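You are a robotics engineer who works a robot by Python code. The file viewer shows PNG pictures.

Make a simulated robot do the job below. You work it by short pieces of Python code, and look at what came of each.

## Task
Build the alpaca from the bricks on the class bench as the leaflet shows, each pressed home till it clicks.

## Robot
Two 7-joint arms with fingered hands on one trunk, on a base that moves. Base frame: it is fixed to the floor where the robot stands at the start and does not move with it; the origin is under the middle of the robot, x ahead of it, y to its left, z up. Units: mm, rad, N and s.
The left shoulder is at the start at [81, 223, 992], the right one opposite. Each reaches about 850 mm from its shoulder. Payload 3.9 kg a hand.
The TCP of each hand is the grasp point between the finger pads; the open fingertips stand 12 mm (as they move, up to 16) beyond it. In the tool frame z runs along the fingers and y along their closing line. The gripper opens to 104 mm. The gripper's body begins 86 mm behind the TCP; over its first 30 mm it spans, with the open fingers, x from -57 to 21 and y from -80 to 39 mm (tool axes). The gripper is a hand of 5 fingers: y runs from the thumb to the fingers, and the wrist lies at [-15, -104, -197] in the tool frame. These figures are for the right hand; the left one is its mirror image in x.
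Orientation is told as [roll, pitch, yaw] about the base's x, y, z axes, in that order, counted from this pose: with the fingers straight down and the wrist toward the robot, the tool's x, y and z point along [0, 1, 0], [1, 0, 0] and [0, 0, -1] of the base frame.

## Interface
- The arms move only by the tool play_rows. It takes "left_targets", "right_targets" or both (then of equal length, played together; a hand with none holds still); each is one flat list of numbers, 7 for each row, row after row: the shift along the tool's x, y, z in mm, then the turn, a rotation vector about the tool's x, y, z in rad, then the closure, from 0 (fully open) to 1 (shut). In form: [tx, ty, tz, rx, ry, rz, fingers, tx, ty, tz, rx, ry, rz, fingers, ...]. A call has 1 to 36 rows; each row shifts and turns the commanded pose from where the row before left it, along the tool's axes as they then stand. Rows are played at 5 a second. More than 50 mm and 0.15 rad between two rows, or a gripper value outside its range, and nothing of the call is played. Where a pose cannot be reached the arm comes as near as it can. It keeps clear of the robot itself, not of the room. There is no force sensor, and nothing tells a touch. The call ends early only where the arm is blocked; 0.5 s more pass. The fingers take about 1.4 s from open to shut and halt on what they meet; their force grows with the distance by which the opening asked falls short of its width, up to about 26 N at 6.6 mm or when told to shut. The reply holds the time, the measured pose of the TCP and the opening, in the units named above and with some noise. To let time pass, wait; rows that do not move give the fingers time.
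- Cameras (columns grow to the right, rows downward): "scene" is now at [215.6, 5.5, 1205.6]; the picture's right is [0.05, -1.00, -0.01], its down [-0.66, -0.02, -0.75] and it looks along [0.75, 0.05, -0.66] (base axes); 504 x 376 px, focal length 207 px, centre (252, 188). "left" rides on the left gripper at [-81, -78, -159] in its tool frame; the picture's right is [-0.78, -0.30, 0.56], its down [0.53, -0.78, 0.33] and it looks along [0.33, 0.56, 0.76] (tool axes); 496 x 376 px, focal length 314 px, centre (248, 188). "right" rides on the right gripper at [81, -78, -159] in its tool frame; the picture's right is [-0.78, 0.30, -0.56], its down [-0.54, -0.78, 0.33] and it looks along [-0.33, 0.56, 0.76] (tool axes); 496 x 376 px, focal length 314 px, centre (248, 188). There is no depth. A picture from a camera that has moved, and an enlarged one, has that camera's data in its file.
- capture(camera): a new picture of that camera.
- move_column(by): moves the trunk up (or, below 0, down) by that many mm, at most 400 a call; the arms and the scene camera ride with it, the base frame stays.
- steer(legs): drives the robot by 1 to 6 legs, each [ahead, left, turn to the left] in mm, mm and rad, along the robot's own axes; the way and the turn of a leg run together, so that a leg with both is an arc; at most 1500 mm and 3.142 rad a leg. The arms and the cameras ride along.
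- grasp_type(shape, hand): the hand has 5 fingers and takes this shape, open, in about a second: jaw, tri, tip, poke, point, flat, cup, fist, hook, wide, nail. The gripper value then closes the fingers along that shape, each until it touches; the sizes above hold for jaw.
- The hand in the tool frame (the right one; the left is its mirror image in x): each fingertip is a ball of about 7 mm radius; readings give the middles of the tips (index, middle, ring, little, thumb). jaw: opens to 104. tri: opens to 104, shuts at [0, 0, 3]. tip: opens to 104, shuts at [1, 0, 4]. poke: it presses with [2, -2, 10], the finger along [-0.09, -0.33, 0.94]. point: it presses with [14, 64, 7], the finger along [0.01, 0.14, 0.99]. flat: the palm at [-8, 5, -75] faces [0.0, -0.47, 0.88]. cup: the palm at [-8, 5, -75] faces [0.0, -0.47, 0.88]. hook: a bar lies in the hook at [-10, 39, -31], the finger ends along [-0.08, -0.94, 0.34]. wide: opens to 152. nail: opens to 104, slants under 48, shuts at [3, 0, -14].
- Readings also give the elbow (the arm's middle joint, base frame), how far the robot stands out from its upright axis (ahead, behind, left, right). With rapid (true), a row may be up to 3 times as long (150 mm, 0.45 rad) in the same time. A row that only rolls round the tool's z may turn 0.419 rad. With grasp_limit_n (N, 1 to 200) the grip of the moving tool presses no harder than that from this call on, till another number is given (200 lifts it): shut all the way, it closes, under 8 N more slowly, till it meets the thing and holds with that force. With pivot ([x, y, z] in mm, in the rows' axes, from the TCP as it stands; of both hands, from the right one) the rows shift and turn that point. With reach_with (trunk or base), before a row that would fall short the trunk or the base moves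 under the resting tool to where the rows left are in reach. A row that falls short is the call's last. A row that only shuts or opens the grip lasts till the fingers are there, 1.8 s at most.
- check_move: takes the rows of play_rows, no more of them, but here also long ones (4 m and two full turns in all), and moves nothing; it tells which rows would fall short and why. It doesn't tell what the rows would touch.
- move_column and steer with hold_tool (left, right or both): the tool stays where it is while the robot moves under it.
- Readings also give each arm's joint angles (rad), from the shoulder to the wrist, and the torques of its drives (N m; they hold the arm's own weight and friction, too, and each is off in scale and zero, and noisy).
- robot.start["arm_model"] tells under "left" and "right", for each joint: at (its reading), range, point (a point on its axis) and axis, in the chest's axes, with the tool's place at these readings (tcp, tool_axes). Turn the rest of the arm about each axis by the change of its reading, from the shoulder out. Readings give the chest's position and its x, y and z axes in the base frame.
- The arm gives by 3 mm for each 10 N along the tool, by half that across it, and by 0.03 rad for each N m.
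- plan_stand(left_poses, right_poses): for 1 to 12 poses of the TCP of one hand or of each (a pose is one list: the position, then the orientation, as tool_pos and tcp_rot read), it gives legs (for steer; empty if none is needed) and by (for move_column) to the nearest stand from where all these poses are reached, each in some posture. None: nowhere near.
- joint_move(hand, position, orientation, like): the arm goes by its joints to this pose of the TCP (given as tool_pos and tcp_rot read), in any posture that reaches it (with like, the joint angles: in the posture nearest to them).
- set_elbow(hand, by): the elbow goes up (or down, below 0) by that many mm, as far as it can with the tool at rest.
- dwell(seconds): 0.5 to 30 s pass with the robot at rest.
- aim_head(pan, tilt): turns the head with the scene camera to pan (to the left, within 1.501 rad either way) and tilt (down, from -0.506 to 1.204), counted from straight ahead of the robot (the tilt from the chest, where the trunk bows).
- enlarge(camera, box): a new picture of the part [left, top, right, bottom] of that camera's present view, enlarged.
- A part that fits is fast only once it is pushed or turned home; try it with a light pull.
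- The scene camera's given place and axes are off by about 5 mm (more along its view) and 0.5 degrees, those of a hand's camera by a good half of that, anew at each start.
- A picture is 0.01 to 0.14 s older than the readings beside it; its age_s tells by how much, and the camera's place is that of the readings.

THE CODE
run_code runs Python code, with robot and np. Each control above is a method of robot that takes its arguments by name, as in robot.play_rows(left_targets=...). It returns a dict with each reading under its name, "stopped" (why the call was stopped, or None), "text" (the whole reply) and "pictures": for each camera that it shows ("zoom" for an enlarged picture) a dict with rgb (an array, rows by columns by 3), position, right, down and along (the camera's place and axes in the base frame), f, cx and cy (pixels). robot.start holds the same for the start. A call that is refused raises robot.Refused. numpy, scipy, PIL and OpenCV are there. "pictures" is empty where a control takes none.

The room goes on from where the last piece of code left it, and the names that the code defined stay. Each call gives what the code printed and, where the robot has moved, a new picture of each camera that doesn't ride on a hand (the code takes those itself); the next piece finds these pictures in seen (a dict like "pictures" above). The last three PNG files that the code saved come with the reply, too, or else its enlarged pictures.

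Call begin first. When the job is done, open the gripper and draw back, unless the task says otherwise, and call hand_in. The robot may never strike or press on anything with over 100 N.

Request:
begin()

```text
The code runs in /workdir/runs/start0.
time_s: 0.0
left_tool_pos: [432.0, 220.5, 1133.3]
left_tcp_rot: [0.001, 0.002, -0.001]
left_opening: 103.9
left_shape: jaw
left_fingertips: [[-5.7, 58.0, 2.6], [10.8, 58.4, 3.9], [28.2, 60.4, 0.0], [42.6, 56.7, -19.1], [0.5, -59.4, 1.1]]
left_joint angles: [2.403, 0.831, -1.079, 1.822, 1.641, -2.012, 0.997]
left_joint torques: [9.99, -3.66, 4.7, -1.65, -0.61, 0.43, 0.04]
left_elbow: [269.8, 450.5, 1129.4]
right_tool_pos: [476.4, -162.4, 1150.7]
right_tcp_rot: [-0.001, 0.002, 0.001]
right_opening: 103.5
right_shape: jaw
right_fingertips: [[5.8, 57.8, 3.5], [-10.5, 59.5, 3.4], [-27.9, 58.7, 0.1], [-42.6, 56.8, -18.2], [0.1, -58.9, 1.3]]
right_joint angles: [2.374, 0.613, -1.077, 1.634, -1.628, 2.012, -2.152]
right_joint torques: [8.57, -1.69, 5.89, -2.65, -0.59, -0.76, -0.05]
right_elbow: [312.4, -396.3, 1145.7]
trunk travel left (down, up): [-125.0, 266.0]
robot x, y, heading: [1.7, -0.3, -0.002]
stands out: [552.0, 439.0, 531.0, 475.0]
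chest position: [43.3, 0.3, 1001.7]
chest axes: [[0.968, -0.0001, -0.2509], [0.0, 1.0, -0.0003], [0.2509, 0.0003, 0.968]]
head pan, tilt: [0.054, 0.464]
at 0 s; pictures: scene
```

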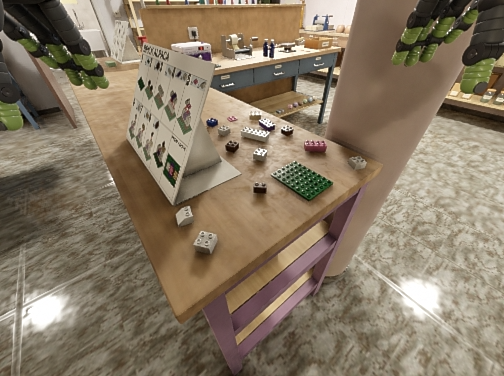

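```python
print({k:(v if k!='pictures' else None) for k,v in robot.start.items()})
from PIL import Image
def sv(p,name,scale=1):
    im=Image.fromarray(p['rgb'].astype(np.uint8))
    if scale!=1: im=im.resize((int(im.width*scale),int(im.height*scale)),Image.LANCZOS)
    im.save(name)
r=robot.enlarge(camera='scene',box=[110,30,230,210]); sv(r['pictures']['zoom'],'a.png'); print(r['pictures']['zoom']['rgb'].shape)
r=robot.enlarge(camera='scene',box=[190,100,380,210]); sv(r['pictures']['zoom'],'b.png')
r=robot.enlarge(camera='scene',box=[160,160,300,270]); sv(r['pictures']['zoom'],'c.png')
```

```text
{'stopped': None, 'text': 'time_s: 0.0\nleft_tool_pos: [432.0, 220.5, 1133.3]\nleft_tcp_rot: [0.001, 0.002, -0.001]\nleft_opening: 103.9\nleft_shape: jaw\nleft_fingertips: [[-5.7, 58.0, 2.6], [10.8, 58.4, 3.9], [28.2, 60.4, 0.0], [42.6, 56.7, -19.1], [0.5, -59.4, 1.1]]\nleft_joint angles: [2.403, 0.831, -1.079, 1.822, 1.641, -2.012, 0.997]\nleft_joint torques: [9.99, -3.66, 4.7, -1.65, -0.61, 0.43, 0.04]\nleft_elbow: [269.8, 450.5, 1129.4]\nright_tool_pos: [476.4, -162.4, 1150.7]\nright_tcp_rot: [-0.001, 0.002, 0.001]\nright_opening: 103.5\nright_shape: jaw\nright_fingertips: [[5.8, 57.8, 3.5], [-10.5, 59.5, 3.4], [-27.9, 58.7, 0.1], [-42.6, 56.8, -18.2], [0.1, -58.9, 1.3]]\nright_joint angles: [2.374, 0.613, -1.077, 1.634, -1.628, 2.012, -2.152]\nright_joint torques: [8.57, -1.69, 5.89, -2.65, -0.59, -0.76, -0.05]\nright_elbow: [312.4, -396.3, 1145.7]\ntrunk travel left (down, up): [-125.0, 266.0]\nrobot x, y, heading: [1.7, -0.3, -0.002]\nstands out: [552.0, 439.0, 531.0, 475.0]\nchest position: [43.3, 0.3, 1001.7]\nchest axes: [[0.968, -0.0001, -0.2509], [0.0, 1.0, -0.0003], [0.2509, 0.0003, 0.968]]\nhead pan, tilt: [0.054, 0.464]', 'time_s': 0.0, 'left_tool_pos': [432.0,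 220.5, 1133.3], 'left_tcp_rot': [0.001, 0.002, -0.001], 'left_opening': 103.9, 'left_shape': 'jaw', 'left_fingertips': [[-5.7, 58.0, 2.6], [10.8, 58.4, 3.9], [28.2, 60.4, 0.0], [42.6, 56.7, -19.1], [0.5, -59.4, 1.1]], 'left_joint angles': [2.403, 0.831, -1.079, 1.822, 1.641, -2.012, 0.997], 'left_joint torques': [9.99, -3.66, 4.7, -1.65, -0.61, 0.43, 0.04], 'left_elbow': [269.8, 450.5, 1129.4], 'right_tool_pos': [476.4, -162.4, 1150.7], 'right_tcp_rot': [-0.001, 0.002, 0.001], 'right_opening': 103.5, 'right_shape': 'jaw', 'right_fingertips': [[5.8, 57.8, 3.5], [-10.5, 59.5, 3.4], [-27.9, 58.7, 0.1], [-42.6, 56.8, -18.2], [0.1, -58.9, 1.3]], 'right_joint angles': [2.374, 0.613, -1.077, 1.634, -1.628, 2.012, -2.152], 'right_joint torques': [8.57, -1.69, 5.89, -2.65, -0.59, -0.76, -0.05], 'right_elbow': [312.4, -396.3, 1145.7], 'trunk travel left (down, up)': [-125.0, 266.0], 'robot x, y, heading': [1.7, -0.3, -0.002], 'stands out': [552.0, 439.0, 531.0, 475.0], 'chest position': [43.3, 0.3, 1001.7], 'chest axes': [[0.968, -0.0001, -0.2509], [0.0, 1.0, -0.0003], [0.2509, 0.0003, 0.968]], 'head pan, tilt': [0.054, 0.464], 'pictures': None, 'arm_model': {'left': {'at': [2.40297, 0.83147, -1.07792, 1.82247, 1.64131, -2.01167, 0.99571], 'range': [[-1.15192, 2.96706], [-0.40143, 2.56563], [-2.56563, 2.56563], [0.03491, 2.51327], [-2.86234, 2.86234], [-2.00713, 2.00713], [-3.00197, 3.00197]], 'point': [[37.7, 153.2, 0.3], [37.7, 222.7, 0.3], [82.2, 295.3, 49.4], [187.7, 452.9, 179.9], [194.1, 390.8, 256.5], [188.2, 234.7, 390.2], [231.3, 234.7, 356.0]], 'axis': [[0.0001, -1.0, -0.0003], [-0.7408, -0.0003, 0.6717], [-0.4525, -0.7388, -0.4994], [0.8875, -0.3187, -0.3328], [0.0287, 0.7591, -0.6503], [-0.5213, -0.5437, -0.6577], [-0.7836, -0.0003, 0.6213]], 'slides': [False, False,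 False, False, False, False, False], 'tcp': [339.0, 219.7, 225.6], 'tool_axes': [[-0.0002, 1.0, 0.0003], [0.9678, 0.0001, 0.2519], [0.2519, 0.0003, -0.9678]]}, 'right': {'at': [2.37295, 0.61191, -1.07722, 1.63328, -1.62769, 2.01184, -2.15269], 'range': [[-1.15192, 2.96706], [-0.40143, 2.56563], [-2.56563, 2.56563], [0.03491, 2.51327], [-2.86234, 2.86234], [-2.00713, 2.00713], [-3.00197, 3.00197]], 'point': [[37.8, -153.9, 0.2], [37.8, -223.4, 0.2], [93.6, -279.8, 58.1], [224.0, -397.2, 207.1], [232.8, -334.7, 283.2], [227.5, -179.4, 417.9], [270.6, -179.4, 383.7]], 'axis': [[0.0001, -1.0, -0.0003], [0.7203, 0.0003, -0.6936], [0.5679, -0.5745, 0.5895], [-0.8231, -0.388, 0.4147], [-0.0259, 0.7551, 0.6551], [-0.5196, 0.5497, -0.6541], [0.7834, 0.0008, -0.6216]], 'slides': [False, False, False, False, False, False, False], 'tcp': [378.2, -164.2, 253.2], 'tool_axes': [[-0.0006, 1.0, 0.0006], [0.9678, 0.0004, 0.2516], [0.2516, 0.0007, -0.9678]]}}}
(376, 504, 3)
at 0 s; pictures: a.png, b.png, c.png
```

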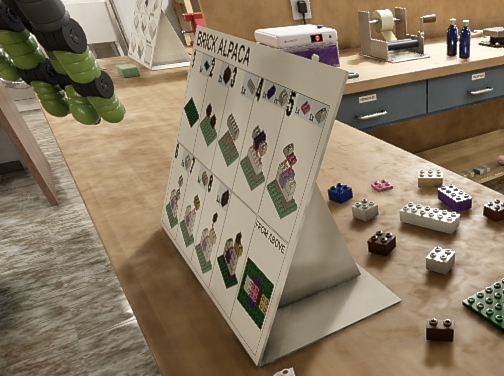

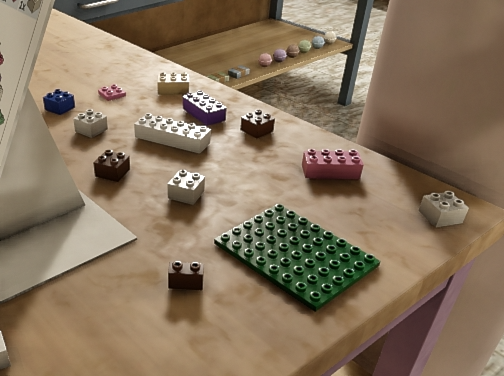

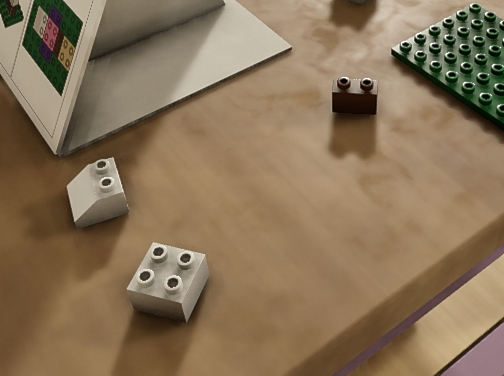

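```python
from scipy.spatial.transform import Rotation as Rot
import cv2, json, pickle
R0=np.array([[0,1,0],[1,0,0],[0,0,-1]],float).T
def rpy2R(r): return Rot.from_euler('xyz',r).as_matrix()@R0
def R2rpy(R): return Rot.from_matrix(R@R0.T).as_euler('xyz')
def cap(c):
    r=robot.capture(camera=c); global last; last=r
    return r['pictures'][c]
def zoom(c,box):
    r=robot.enlarge(camera=c,box=[float(b) for b in box]); return r['pictures']['zoom']
def ray(p,u,v):
    d=np.array(p['along'])+np.array(p['right'])*(u-p['cx'])/p['f']+np.array(p['down'])*(v-p['cy'])/p['f']
    return np.array(p['position'],float),d/np.linalg.norm(d)
def onz(p,u,v,z):
    o,d=ray(p,u,v); return o+d*(z-o[2])/d[2]
def proj(p,X):
    d=np.array(X,float)-np.array(p['position'])
    z=d@np.array(p['along'])
    return np.stack([p['cx']+p['f']*(d@np.array(p['right']))/z,p['cy']+p['f']*(d@np.array(p['down']))/z],-1)
def tri(obs):
    A=np.zeros((3,3));b=np.zeros(3)
    for p,u,v in obs:
        o,d=ray(p,u,v);M=np.eye(3)-np.outer(d,d);A+=M;b+=M@o
    X=np.linalg.solve(A,b)
    return X,[np.round(proj(p,X)-[u,v],1) for p,u,v in obs]
pl=cap('left');pr=cap('right');ps=cap('scene')
sv(pl,'a.png',2);sv(pr,'b.png',2);sv(ps,'c.png',2)
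for p in (pl,pr,ps): print({k:v for k,v in p.items() if k!='rgb'})
print(last['text'])
```

```text
{'position': array([ 353.5,  139.2, 1293. ]), 'right': array([-0.2964, -0.777 , -0.5553]), 'down': array([-0.7786,  0.5333, -0.3306]), 'along': array([ 0.553 ,  0.3344, -0.7631]), 'f': 314.0, 'cx': 248.0, 'cy': 188.0, 'age_s': 0.021}
{'position': array([ 397.6,  -82.2, 1309.9]), 'right': array([ 0.2969, -0.7755,  0.557 ]), 'down': array([-0.7769, -0.5354, -0.3313]), 'along': array([ 0.5552, -0.3344, -0.7615]), 'f': 314.0, 'cx': 248.0, 'cy': 188.0, 'age_s': 0.046}
{'position': array([ 215.6,    5.5, 1205.6]), 'right': array([ 0.0524, -0.9985, -0.0132]), 'down': array([-0.6572, -0.0245, -0.7533]), 'along': array([ 0.7519,  0.0482, -0.6576]), 'f': 206.6, 'cx': 252.0, 'cy': 188.0, 'age_s': 0.033}
taken
at 0 s; pictures: a.png, b.png, c.png
```

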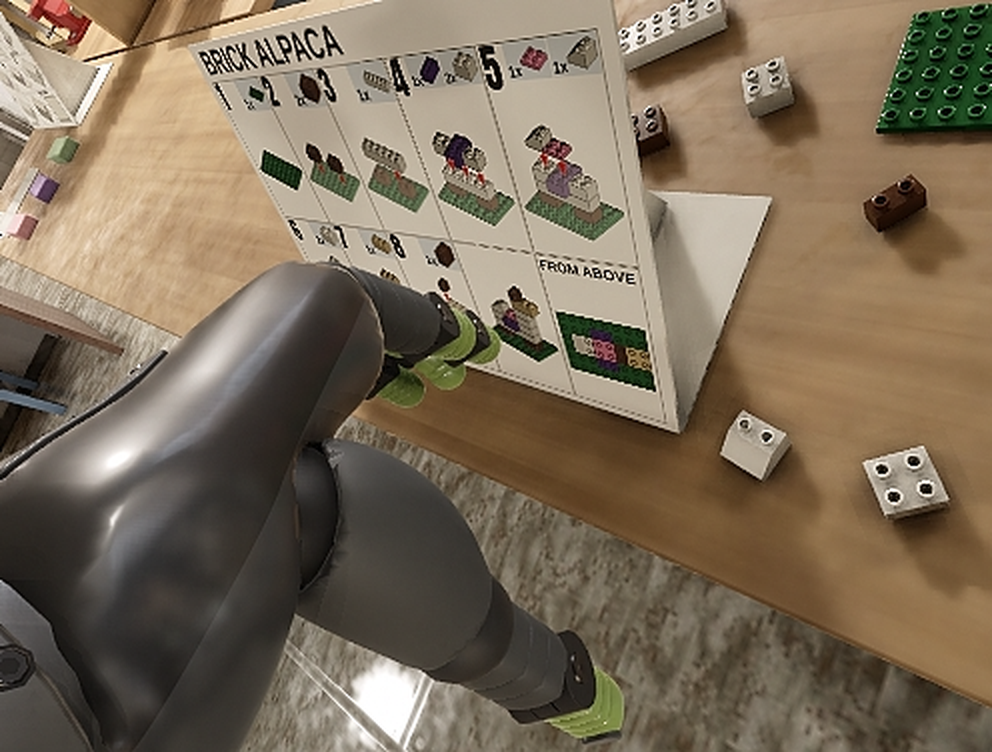

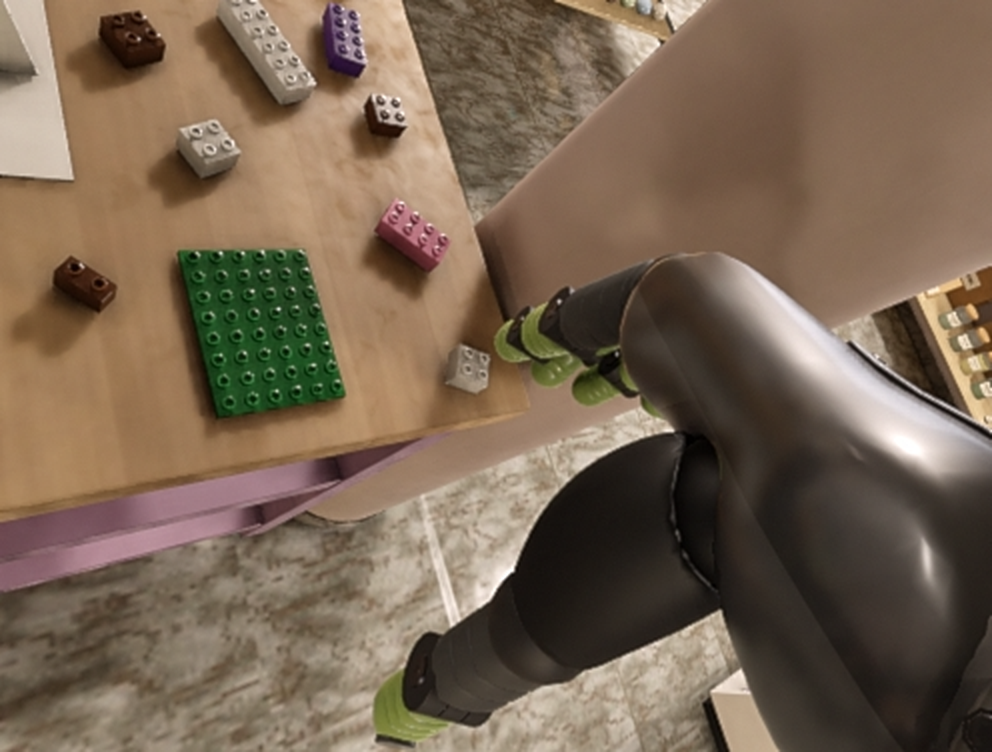

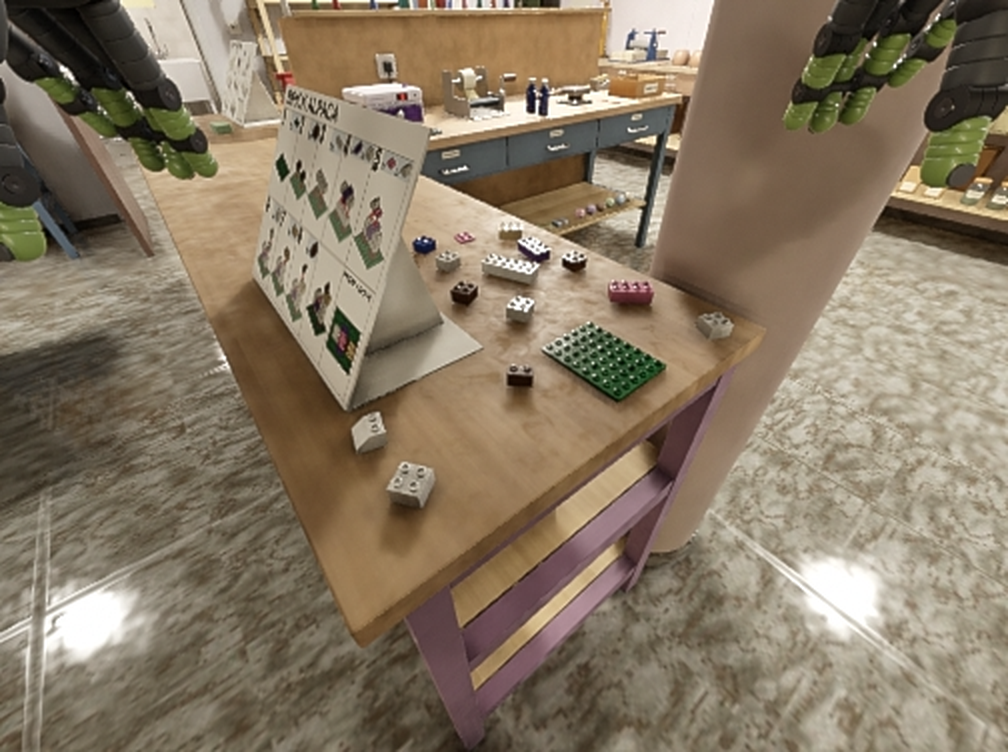

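```python
def T(*obs): 
    X,e=tri([(p,u/2,v/2) for p,u,v in obs]); print(np.round(X,1),e); return X
T((ps,483,347),(pr,73,180),(pl,772,196))
T((ps,543,351),(pr,179,251),(pl,877,132))
T((ps,665,367),(pr,344,396))
T((ps,618,399),(pr,219,416))
T((ps,347,410),(pl,680,432))
T((ps,287,87),(pl,190,46))
T((ps,768,330),(pr,528,408))
for n,uv in dict(c0=(357,633),c1=(768,330),e1=(150,190),e2=(420,175),l0=(347,410),l1=(254,277),slope=(370,432),w=(411,484),br12=(520,376),w2=(520,308),br=(464,292),g=(447,262),blue=(424,245),pk=(464,237),tan=(510,230),pur=(533,248),w6=(510,268),br2=(574,260),pk4=(631,292),g2=(715,325)).items():
    print(n,np.round(onz(ps,uv[0]/2,uv[1]/2,870)))
```

```text
[648.2  64.3 877. ] [array([-1.5,  0. ]), array([1.8, 1. ]), array([ 1.2, -0.9])]
[646.9 -12.6 873.2] [array([-2.3,  0.1]), array([2., 2.]), array([ 1.5, -2. ])]
[ 613.2 -162.8  880.3] [array([-1.4, -0.5]), array([1.3, 1.9])]
[551.4 -96.2 883.8] [array([-1.5, -0.6]), array([1.5, 2.1])]
[529.6 205.3 872.7] [array([-1. ,  0.5]), array([ 0.6, -1.6])]
[ 921.2  359.1 1130.7] [array([-0.6,  0.5]), array([ 0.1, -1.5])]
[ 699.7 -318.2  879. ] [array([-2.6, -0.5]), array([1.8, 2.8])]
c0 [313. 122. 870.]
c1 [ 711. -333.  870.]
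e1 [1311. 1005.  870.]
e2 [1450.  312.  870.]
l0 [534. 205. 870.]
l1 [843. 476. 870.]
slope [503. 169. 870.]
w [440. 111. 870.]
br12 [600.  10. 870.]
w2 [757.  14. 870.]
br [803. 105. 870.]
g [909. 150. 870.]
blue [982. 207. 870.]
pk [1022.  133.  870.]
tan [1060.   42.  870.]
pur [973.  -6. 870.]
w6 [889.  35. 870.]
br2 [923. -80. 870.]
pk4 [ 811. -162.  870.]
g2 [ 721. -264.  870.]
at 0 s; pictures: none, as the robot has not moved
```

```python
a=zoom('left',[230,5,320,75]); b=zoom('left',[205,50,325,130]); c=zoom('left',[230,125,340,210])
sv(a,'a.png',2);sv(b,'b.png',2);sv(c,'c.png',2)
print({k:v for k,v in a.items() if k!='rgb'})
```

```text
{'position': array([ 353.5,  139.2, 1293. ]), 'right': array([-0.2964, -0.777 , -0.5553]), 'down': array([-0.7786,  0.5333, -0.3306]), 'along': array([ 0.553 ,  0.3344, -0.7631]), 'f': 1686.7, 'cx': 103.0, 'cy': 983.0, 'age_s': 0.021}
at 0 s; pictures: a.png, b.png, c.png
```

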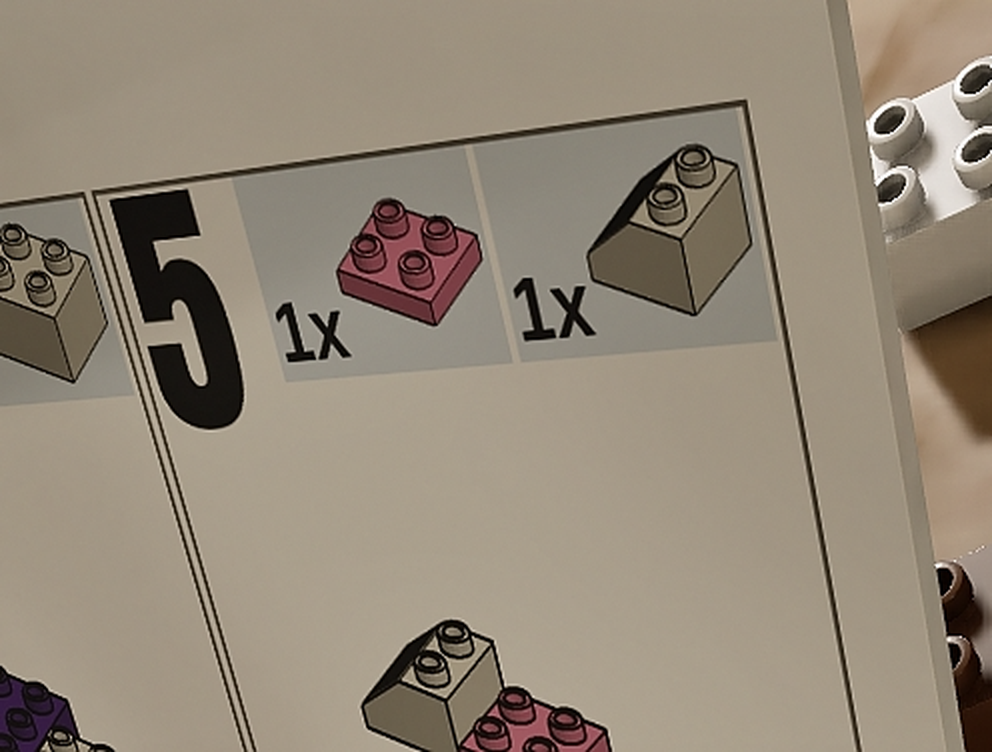

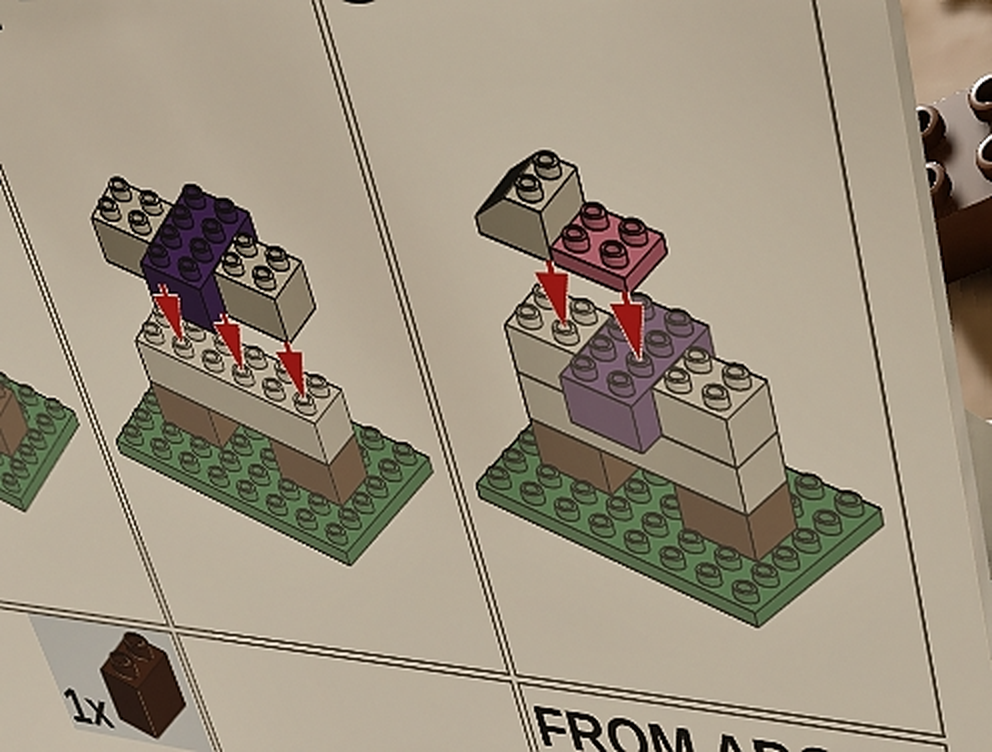

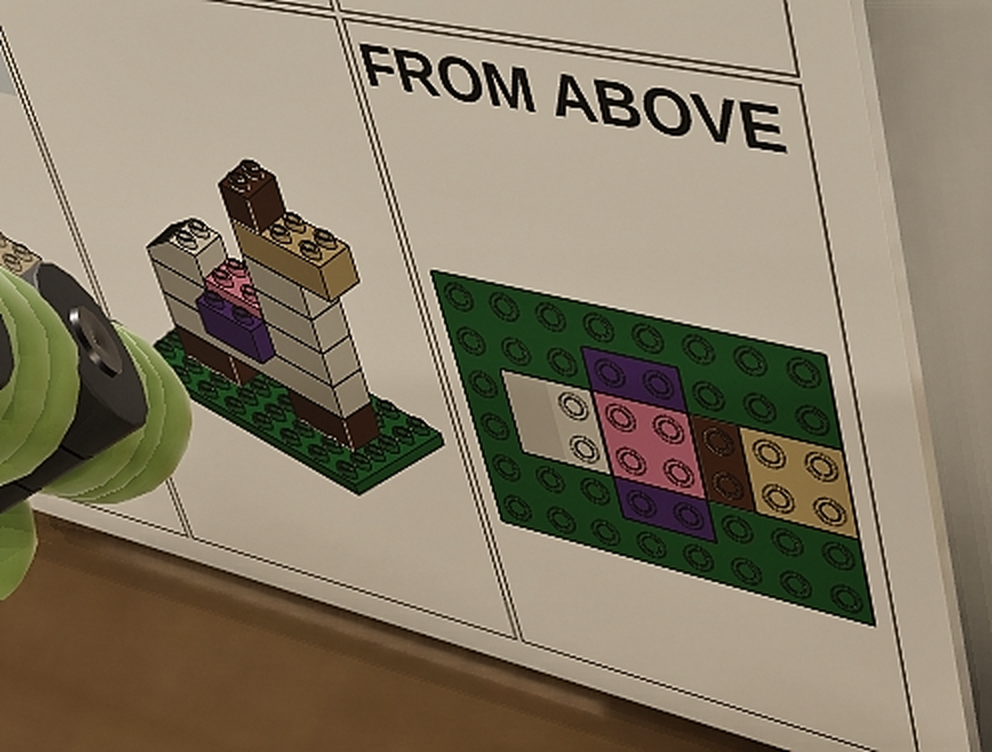

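```python
state={}
def upd(r):
    for k,v in r.items():
        if k not in('pictures','text'): state[k]=v
    return r
upd(robot.start)
def pose(h): return np.array(state[h+'_tool_pos'],float), rpy2R(state[h+'_tcp_rot'])
GRIP={'left':0.0,'right':0.0}
def mkrows(p0,Ra,p1,Rb,g0,g1,step=40,rstep=0.12,n=None):
    rv=Rot.from_matrix(Ra.T@Rb).as_rotvec()
    if n is None: n=int(max(1,np.ceil(np.linalg.norm(p1-p0)/step),np.ceil(np.linalg.norm(rv)/rstep)))
    rows=[];R=Ra.copy();dR=Rot.from_rotvec(rv/n).as_matrix()
    for i in range(n):
        t=R.T@((p1-p0)/n); rows.append([*t,*(rv/n),g0+(g1-g0)*(i+1)/n]); R=R@dR
    return rows
def flat(rows): return [float(x) for r in rows for x in r]
def chk(h,p,R):
    p0,Ra=pose(h)
    rows=mkrows(p0,Ra,np.array(p,float),R,GRIP[h],GRIP[h],n=12)
    return robot.check_move(**{h+'_targets':flat(rows)})['text']
CAM={'left':(np.array([-81,-78,-159.]),np.array([[-0.78,-0.30,0.56],[0.53,-0.78,0.33],[0.33,0.56,0.76]]).T),
     'right':(np.array([81,-78,-159.]),np.array([[-0.78,0.30,-0.56],[-0.54,-0.78,0.33],[-0.33,0.56,0.76]]).T)}
def vcam(h,p,R):
    t,M=CAM[h];A=R@M
    return dict(position=np.array(p)+R@t,right=A[:,0],down=A[:,1],along=A[:,2],f=314,cx=248,cy=188)
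LF=np.array([[530,205,875],[843,476,875],[921,359,1131],[608,88,1131]])
for p,r in [((480,450,1130),(0,0,-0.9)),((480,480,1100),(0,-0.2,-1.2)),((500,450,1080),(0,-0.2,-1.3)),((480,470,1050),(0,-0.3,-1.4))]:
    R=rpy2R(r);print(p,r,np.round(proj(vcam('left',p,R),LF)).tolist(),np.round(vcam('left',p,R)['position']));print(chk('left',p,R))
```

```text
(480, 450, 1130) (0, 0, -0.9) [[359.0, 111.0], [169.0, 250.0], [34.0, 134.0], [239.0, -93.0]] [ 368.  461. 1289.]
every row is in reach
left fingertips at the last pose, as now bent (base frame): [[510.0, 401.0, 1128.0], [523.0, 410.0, 1127.0], [537.0, 420.0, 1131.0], [547.0, 432.0, 1150.0], [441.0, 496.0, 1129.0]]
(480, 480, 1100) (0, -0.2, -1.2) [[329.0, 140.0], [162.0, 320.0], [19.0, 203.0], [197.0, -6.0]] [ 365.  551. 1240.]
every row is in reach
left fingertips at the last pose, as now bent (base frame): [[493.0, 424.0, 1109.0], [510.0, 429.0, 1109.0], [526.0, 435.0, 1113.0], [537.0, 447.0, 1131.0], [457.0, 533.0, 1087.0]]
(500, 450, 1080) (0, -0.2, -1.3) [[321.0, 150.0], [151.0, 362.0], [-20.0, 241.0], [172.0, 4.0]] [ 393.  532. 1220.]
every row is in reach
left fingertips at the last pose, as now bent (base frame): [[508.0, 393.0, 1090.0], [525.0, 396.0, 1089.0], [541.0, 400.0, 1093.0], [554.0, 411.0, 1111.0], [483.0, 505.0, 1067.0]]
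(480, 470, 1050) (0, -0.3, -1.4) [[296.0, 161.0], [126.0, 386.0], [-45.0, 256.0], [151.0, 30.0]] [ 380.  576. 1179.]
every row is in reach
left fingertips at the last pose, as now bent (base frame): [[482.0, 413.0, 1065.0], [499.0, 415.0, 1064.0], [515.0, 418.0, 1069.0], [529.0, 429.0, 1086.0], [469.0, 525.0, 1031.0]]
at 0 s; pictures: scene
```

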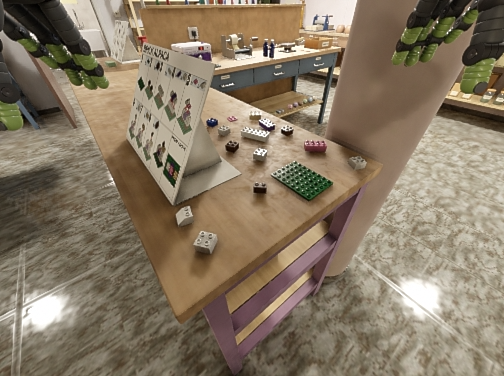

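```python
ims=[]
for pan,tilt in [(1.3,0.6),(0.7,0.6),(-0.7,0.6),(-1.4,0.6)]:
    r=upd(robot.aim_head(pan=pan,tilt=tilt)); p=cap('scene'); ims.append(p)
look=ims
Image.fromarray(np.vstack([np.hstack([ims[0]['rgb'],ims[1]['rgb']]),np.hstack([ims[2]['rgb'],ims[3]['rgb']])])).save('a.png')
r=upd(robot.aim_head(pan=0,tilt=1.2));print(r['text'])
```

```text
time_s: 8.6
left_tool_pos: [432.2, 220.8, 1133.2]
left_tcp_rot: [0.001, 0.002, -0.001]
left_opening: 103.9
left_shape: jaw
left_fingertips: [[-5.7, 58.0, 2.6], [10.8, 58.4, 3.9], [28.2, 60.4, 0.0], [42.6, 56.7, -19.1], [0.5, -59.4, 1.1]]
left_joint angles: [2.402, 0.833, -1.079, 1.822, 1.641, -2.012, 0.995]
left_joint torques: [9.84, -3.75, 5.01, -1.71, -0.62, 0.42, 0.09]
left_elbow: [271.3, 452.7, 1126.9]
right_tool_pos: [476.5, -162.3, 1150.6]
right_tcp_rot: [-0.001, 0.002, 0.001]
right_opening: 103.5
right_shape: jaw
right_fingertips: [[5.8, 57.8, 3.5], [-10.5, 59.5, 3.4], [-27.9, 58.7, 0.1], [-42.6, 56.8, -18.2], [0.1, -58.9, 1.3]]
right_joint angles: [2.374, 0.611, -1.077, 1.632, -1.628, 2.012, -2.154]
right_joint torques: [8.61, -1.78, 5.77, -2.89, -0.61, -0.75, -0.05]
right_elbow: [311.3, -395.0, 1145.0]
trunk travel left (down, up): [-125.0, 266.0]
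robot x, y, heading: [1.7, -0.3, -0.002]
stands out: [553.0, 439.0, 531.0, 475.0]
chest position: [43.3, 0.3, 1001.7]
chest axes: [[0.968, -0.0001, -0.2508], [0.0, 1.0, -0.0003], [0.2508, 0.0003, 0.968]]
head pan, tilt: [-0.002, 1.199]
at 9 s; pictures: scene, a.png
```

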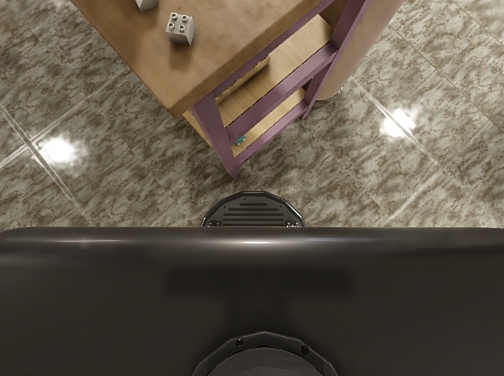

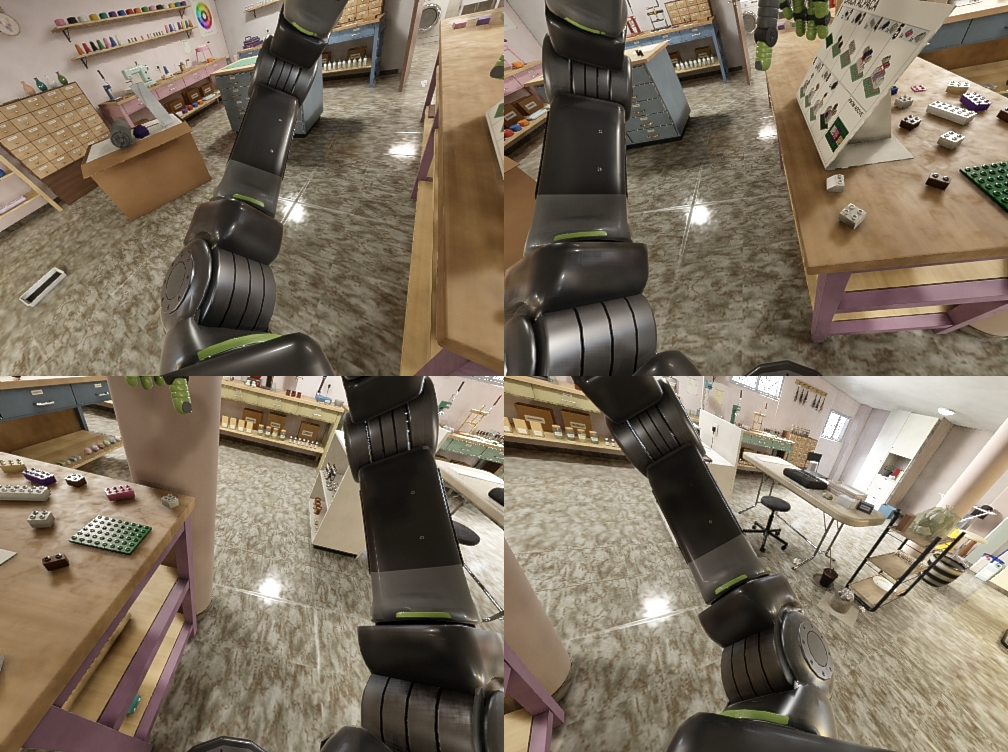

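```python
CMD={}
def getcmd(h):
    if h not in CMD: CMD[h]=pose(h)
    return CMD[h]
def play(h,rows,**kw):
    # plays rows, tracks the commanded pose
    p,R=getcmd(h); p=p.copy();R=R.copy()
    r=None
    for i in range(0,len(rows),36):
        ch=rows[i:i+36]
        r=upd(robot.play_rows(**{h+'_targets':flat(ch)},**kw))
        for w in ch:
            p=p+R@np.array(w[:3]);R=R@Rot.from_rotvec(w[3:6]).as_matrix()
        GRIP[h]=ch[-1][6]
        CMD[h]=(p,R)
        if r['stopped'] or 'short' in r['text']:
            print('STOP',r['stopped'],[l for l in r['text'].split('\n') if ': [' not in l]); CMD.pop(h); break
    return r
def move(h,p=None,R=None,g=None,step=40,rstep=0.12,n=None,**kw):
    p0,Ra=getcmd(h)
    p=p0 if p is None else np.array(p,float); R=Ra if R is None else R
    g=GRIP[h] if g is None else g
    return play(h,mkrows(p0,Ra,p,R,GRIP[h],g,step,rstep,n),**kw)
def st(h): print(h,state[h+'_tool_pos'],state[h+'_tcp_rot'],'open',state[h+'_opening'],'q',state[h+'_joint angles'],'elb',state[h+'_elbow'])
R=rpy2R((0,-0.35,-0.84)); p=np.array([500,590,1270])-R@CAM['left'][0]; print(p, np.round(proj(vcam('left',p,R),LF)).tolist())
print(chk('left',p,R))
robot.aim_head(pan=0.4,tilt=0.4)
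```

```text
[ 645.61238401  548.90518712 1147.38576764] [[591.0, 115.0], [297.0, 267.0], [197.0, 112.0], [476.0, -118.0]]
left hand would fall short: row 10, 11, 12 (row 10: the arm is stretched; short by 17.0 mm and 0.035 rad; no clear posture reaches the last pose from here; it does with the base 141.0 mm ahead and 141.0 to the left; with reach_with the robot looks for a place from which the rows are in reach)
left fingertips at the last pose, as now bent (base frame): [[676.0, 503.0, 1166.0], [689.0, 514.0, 1165.0], [702.0, 525.0, 1169.0], [707.0, 542.0, 1186.0], [607.0, 589.0, 1126.0]]
at 10 s; pictures: scene
```

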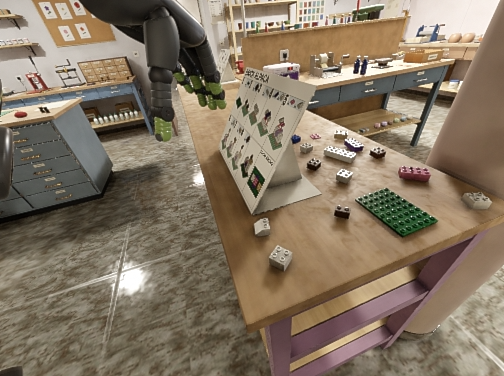

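```python
for c,r in [((400,560,1230),(0,-0.5,-0.9)),((420,560,1220),(0,-0.55,-0.95)),((400,520,1230),(0,-0.5,-0.8))]:
    R=rpy2R(r); p=np.array(c)-R@CAM['left'][0]; print(np.round(p), np.round(proj(vcam('left',p,R),LF)).tolist())
    print(chk('left',p,R))
```

```text
[ 553.  497. 1128.] [[494.0, 175.0], [246.0, 314.0], [158.0, 166.0], [372.0, -9.0]]
every row is in reach
left fingertips at the last pose, as now bent (base frame): [[579.0, 452.0, 1154.0], [593.0, 461.0, 1154.0], [606.0, 473.0, 1158.0], [610.0, 491.0, 1173.0], [520.0, 536.0, 1099.0]]
[ 573.  485. 1125.] [[507.0, 190.0], [248.0, 340.0], [156.0, 183.0], [374.0, 5.0]]
every row is in reach
left fingertips at the last pose, as now bent (base frame): [[595.0, 440.0, 1154.0], [610.0, 449.0, 1154.0], [623.0, 460.0, 1158.0], [628.0, 479.0, 1173.0], [542.0, 525.0, 1094.0]]
[ 559.  473. 1128.] [[524.0, 190.0], [250.0, 312.0], [167.0, 160.0], [400.0, -23.0]]
every row is in reach
left fingertips at the last pose, as now bent (base frame): [[589.0, 430.0, 1155.0], [602.0, 441.0, 1154.0], [613.0, 454.0, 1158.0], [616.0, 473.0, 1173.0], [521.0, 508.0, 1099.0]]
at 10 s; pictures: scene
```

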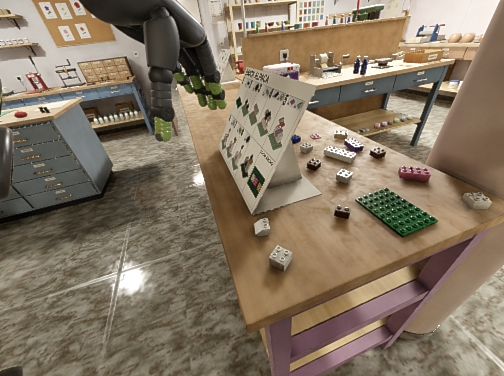

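```python
R=rpy2R((0,-0.45,-0.8)); p=np.array((410,550,1230))-R@CAM['left'][0]
move('left',p,R); st('left')
pl=cap('left'); sv(pl,'a.png',2)
```

```text
left [563.5, 506.5, 1121.0] [-0.001, -0.45, -0.799] open 103.9 q [2.224, 0.997, -0.993, 0.576, 1.925, -1.737, -0.922] elb [248.6, 489.0, 1080.8]
at 13 s; pictures: scene, a.png
```

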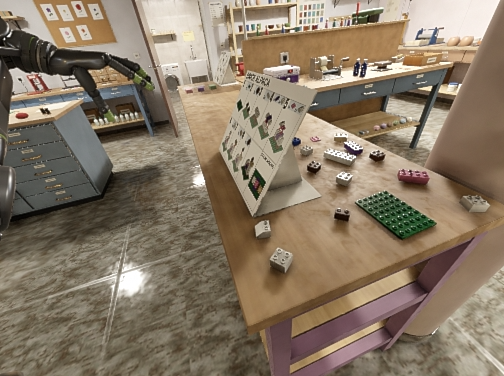

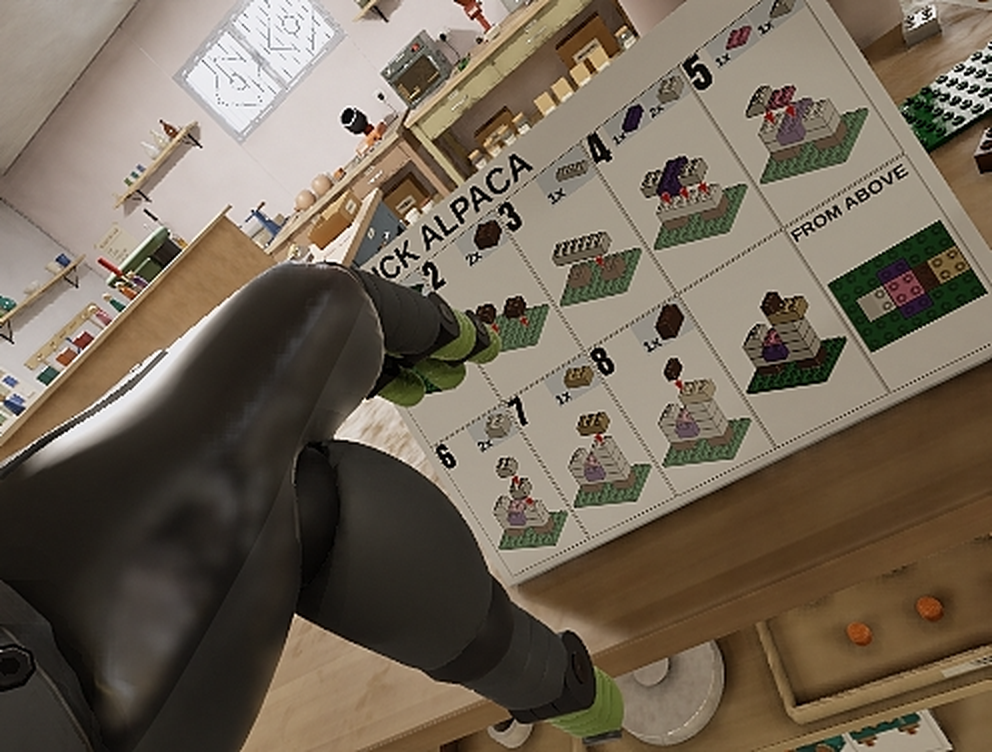

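```python
BL,e=tri([(pl,257.5,293),(ps,127,138.5)]);print(BL,e)
BR=np.array([530,205,875.]);TL=np.array([921,359,1131.])
eu=(BR-BL);eu[2]=0;W=np.linalg.norm(eu);eu/=W
ev=BL-TL;ev-=eu*(ev@eu);H=np.linalg.norm(ev);ev/=H;print(W,H)
def rect(p,O,eu,ev,u0,v0,u1,v1,s):
    uu,vv=np.meshgrid(np.arange(u0,u1,1/s),np.arange(v0,v1,1/s))
    X=O+uu[...,None]*eu+vv[...,None]*ev
    q=proj(p,X).astype(np.float32)
    return cv2.remap(p['rgb'],q[...,0]-0.5,q[...,1]-0.5,cv2.INTER_CUBIC)
def panel(cam,pic,u0,v0,u1,v1,s=6):
    c=proj(pic,[TL+u*eu+v*ev for u in(u0,u1) for v in (v0,v1)])
    lo=np.maximum(c.min(0),0);hi=np.minimum(c.max(0),[496,376])
    z=zoom(cam,[*lo,*hi]); return rect(z,TL,eu,ev,u0,v0,u1,v1,s)
w=W/5
def row(idx,v0,v1): return np.hstack([panel('left',pl,i*w-3,v0,(i+1)*w+5,v1,5.5) for i in idx])
Image.fromarray(row([1,2,3],25,165)).save('a.png')
Image.fromarray(row([0,1,2],155,290)).save('b.png')
Image.fromarray(row([3,4],155,290)).save('c.png')
```

```text
[845.72500467 480.83484497 864.59097969] [array([-1.5, -1.7]), array([-0.3,  1.1])]
419.2459186134328 301.55088339728616
at 13 s; pictures: a.png, b.png, c.png
```

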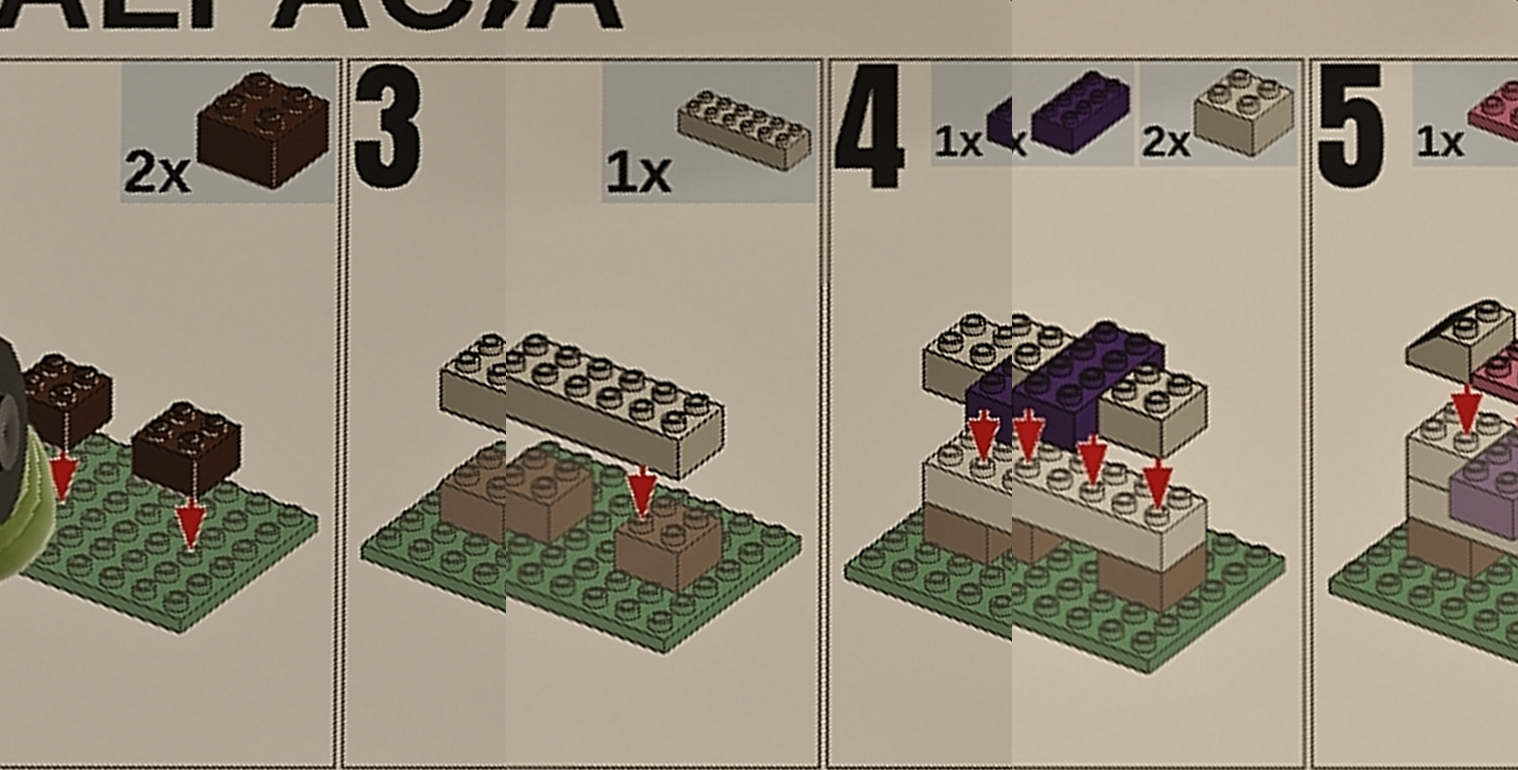

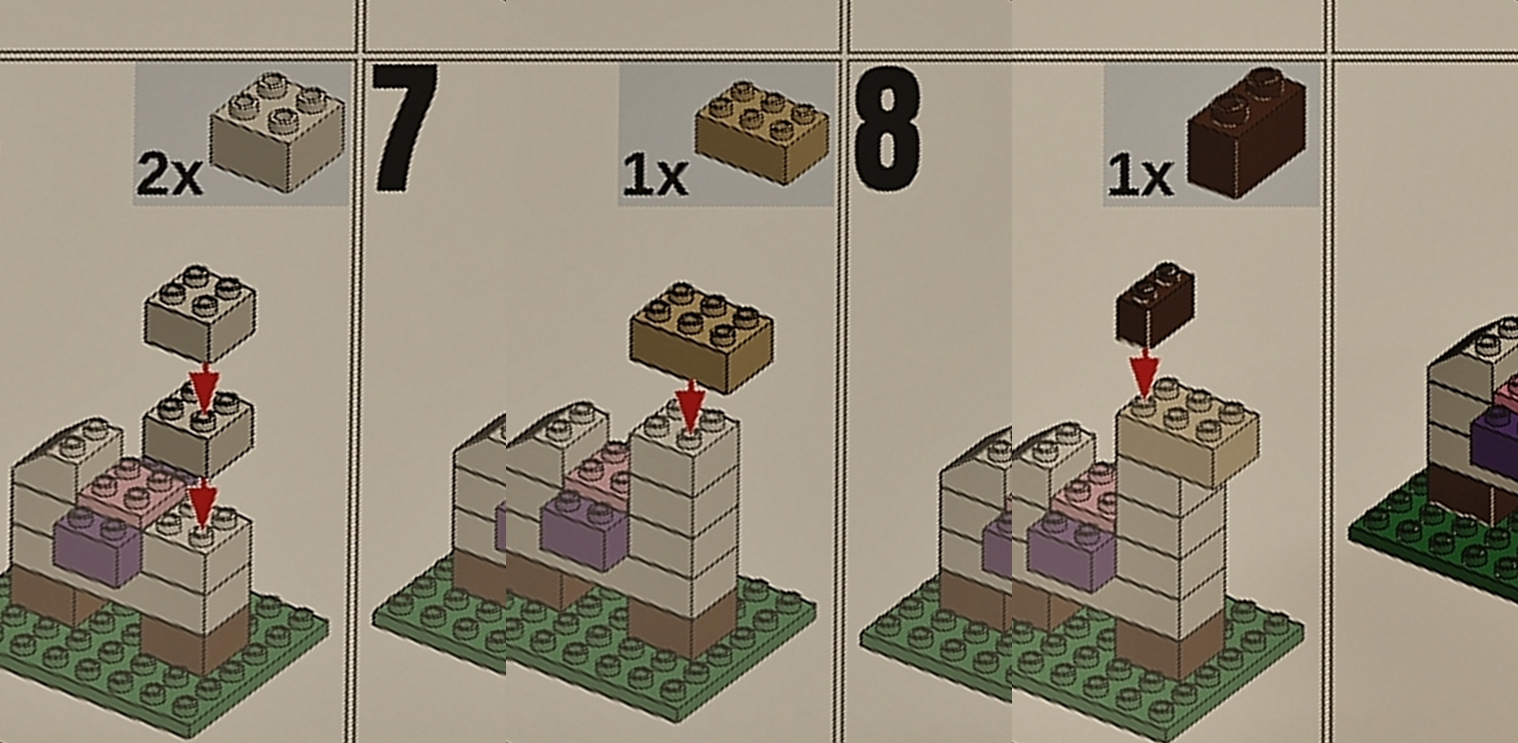

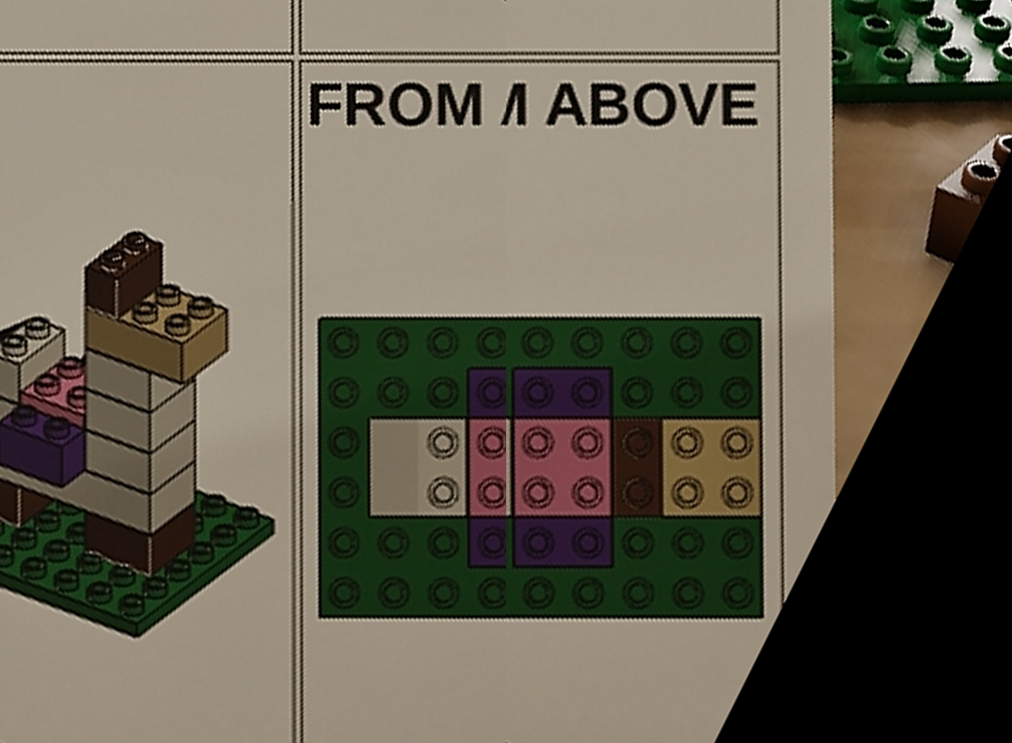

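```python
move('left',[432,260,1150],rpy2R((0,0,0))); st('left')
def az(p,u,v):
    o,d=ray(p,u,v); return o[:2],np.arctan2(d[1],d[0])
print(az(ps,326,137),az(ps,356,0),az(ps,360,245),az(ps,440,100),az(ps,498,0))
print('foot',onz(ps,332,276,0),onz(ps,350,268,0), 'leg',onz(ps,237,374,0))
p=look[2]; print(az(p,122,100),az(p,110,5),az(p,218,20),az(p,212,230),onz(p,205,238,0))
r=upd(robot.aim_head(pan=0,tilt=1.2)); p=cap('scene'); print(p['position'])
for z in (0,100,200,300): print(z,onz(p,252,191,z),onz(p,202,225,z))
print('leg',onz(p,235,177,0),onz(p,308,117,0),'pillar',onz(p,325,100,0),onz(p,344,88,0), 'corner',onz(p,177,116,875))
z=zoom('scene',[170,90,340,240]); sv(z,'a.png')
upd(robot.aim_head(pan=0,tilt=0.5));
```

```text
left [429.7, 258.8, 1153.4] [0.006, -0.003, 0.005] open 103.9 q [2.571, 0.918, -1.257, 1.744, 1.7, -1.95, 0.859] elb [234.3, 473.2, 1142.8]
(array([215.6,   5.5]), np.float64(-0.3144277826035489)) (array([215.6,   5.5]), np.float64(-0.30423584291196865)) (array([215.6,   5.5]), np.float64(-0.6769251260868621)) (array([215.6,   5.5]), np.float64(-0.6669889350982803)) (array([215.6,   5.5]), np.float64(-0.6697847227730892))
foot [ 818.979405   -422.12936456    0.        ] [ 874.53938693 -543.22997915    0.        ] leg [356.88057103  94.58849151   0.        ]
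(array([188.3, -58.5]), np.float64(-0.18134876293950936)) (array([188.3, -58.5]), np.float64(-0.22352223661963455)) (array([188.3, -58.5]), np.float64(-0.5771635411209477)) (array([188.3, -58.5]), np.float64(-0.5911403123652801)) [ 794.60647832 -415.36835192    0.        ]
[1.6490e+02 5.0000e-01 1.1576e+03]
0 [ 2.83555955e+02 -1.93058587e-01  0.00000000e+00] [ 94.84598047 276.11124464   0.        ]
100 [ 2.73305786e+02 -1.33188288e-01  1.00000000e+02] [100.89764076 252.3023949  100.        ]
200 [ 2.63055618e+02 -7.33179881e-02  2.00000000e+02] [106.94930105 228.49354516 200.        ]
300 [ 2.52805449e+02 -1.34476886e-02  3.00000000e+02] [113.00096134 204.68469541 300.        ]
leg [363.46879593  96.27977926   0.        ] [ 720.73861818 -329.58991181    0.        ] pillar [ 826.6504333  -433.95525377    0.        ] [ 902.72188098 -550.80474522    0.        ] corner [302.1215939  107.95676021 875.        ]
at 18 s; pictures: scene, a.png
```

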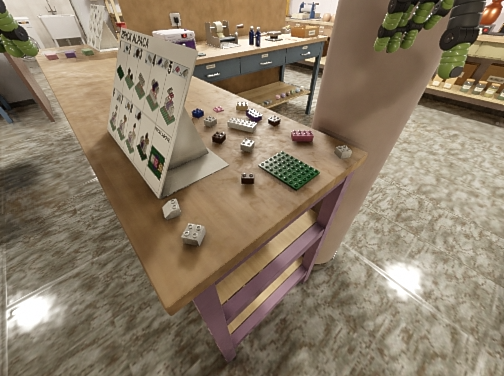

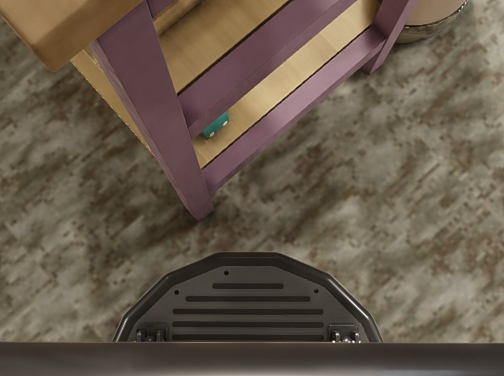

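```python
r=upd(robot.move_column(by=120)); print(r['stopped'],state['chest position'],state['chest axes'],state['trunk travel left (down, up)'],state['stands out'])
r=upd(robot.steer(legs=[[185,-250,0],[0,0,0.724]])); print(r['text']); CMD.clear()
upd(robot.aim_head(pan=-0.2,tilt=0.75));
```

```text
None [-5.3, 0.5, 1127.1] [[0.9966, -0.0001, -0.0829], [0.0, 1.0, -0.0005], [0.0829, 0.0005, 0.9966]] [-245.0, 146.0] [554.0, 397.0, 533.0, 466.0]
time_s: 24.5
left_tool_pos: [345.2, 221.3, 1271.4]
left_tcp_rot: [-0.002, -0.002, 0.708]
left_opening: 103.9
left_shape: jaw
left_fingertips: [[-5.7, 58.0, 2.6], [10.8, 58.4, 3.9], [28.2, 60.4, 0.0], [42.6, 56.7, -19.1], [0.5, -59.4, 1.1]]
left_joint angles: [2.138, 0.831, -1.019, 1.663, 1.494, -2.007, 0.787]
left_joint torques: [11.38, -4.14, 4.96, -0.8, -0.53, 0.42, 0.1]
left_elbow: [69.5, 240.7, 1239.2]
right_tool_pos: [653.0, -70.3, 1270.3]
right_tcp_rot: [-0.001, 0.002, 0.709]
right_opening: 103.5
right_shape: jaw
right_fingertips: [[5.8, 57.8, 3.5], [-10.5, 59.5, 3.4], [-27.9, 58.7, 0.1], [-42.6, 56.8, -18.2], [0.1, -58.9, 1.3]]
right_joint angles: [2.166, 0.583, -1.143, 1.524, -1.705, 1.92, -2.25]
right_joint torques: [8.99, -1.46, 6.49, -1.81, -0.57, -0.92, 0.0]
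right_elbow: [647.7, -372.8, 1270.0]
trunk travel left (down, up): [-242.0, 149.0]
robot x, y, heading: [179.7, -255.5, 0.705]
stands out: [553.0, 397.0, 532.0, 466.0]
chest position: [181.2, -258.1, 1127.6]
chest axes: [[0.7578, 0.6473, -0.0822], [-0.6495, 0.7604, -0.0002], [0.0624, 0.0536, 0.9966]]
head pan, tilt: [0.0, 0.499]
at 26 s; pictures: scene
```

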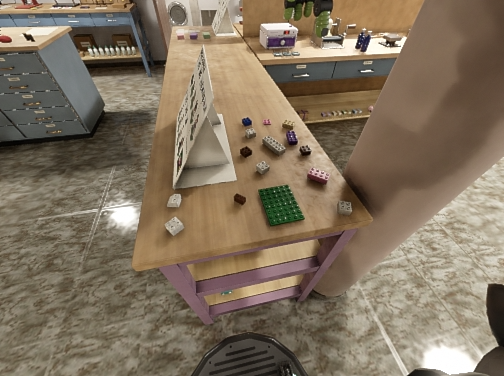

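```python
ps=cap('scene');pr=cap('right')
z1=zoom('scene',[225,108,325,183]);sv(z1,'a.png',2)
z2=zoom('scene',[225,155,360,235]);sv(z2,'b.png',2)
sv(pr,'c.png',2)
```

```text
at 26 s; pictures: a.png, b.png, c.png
```

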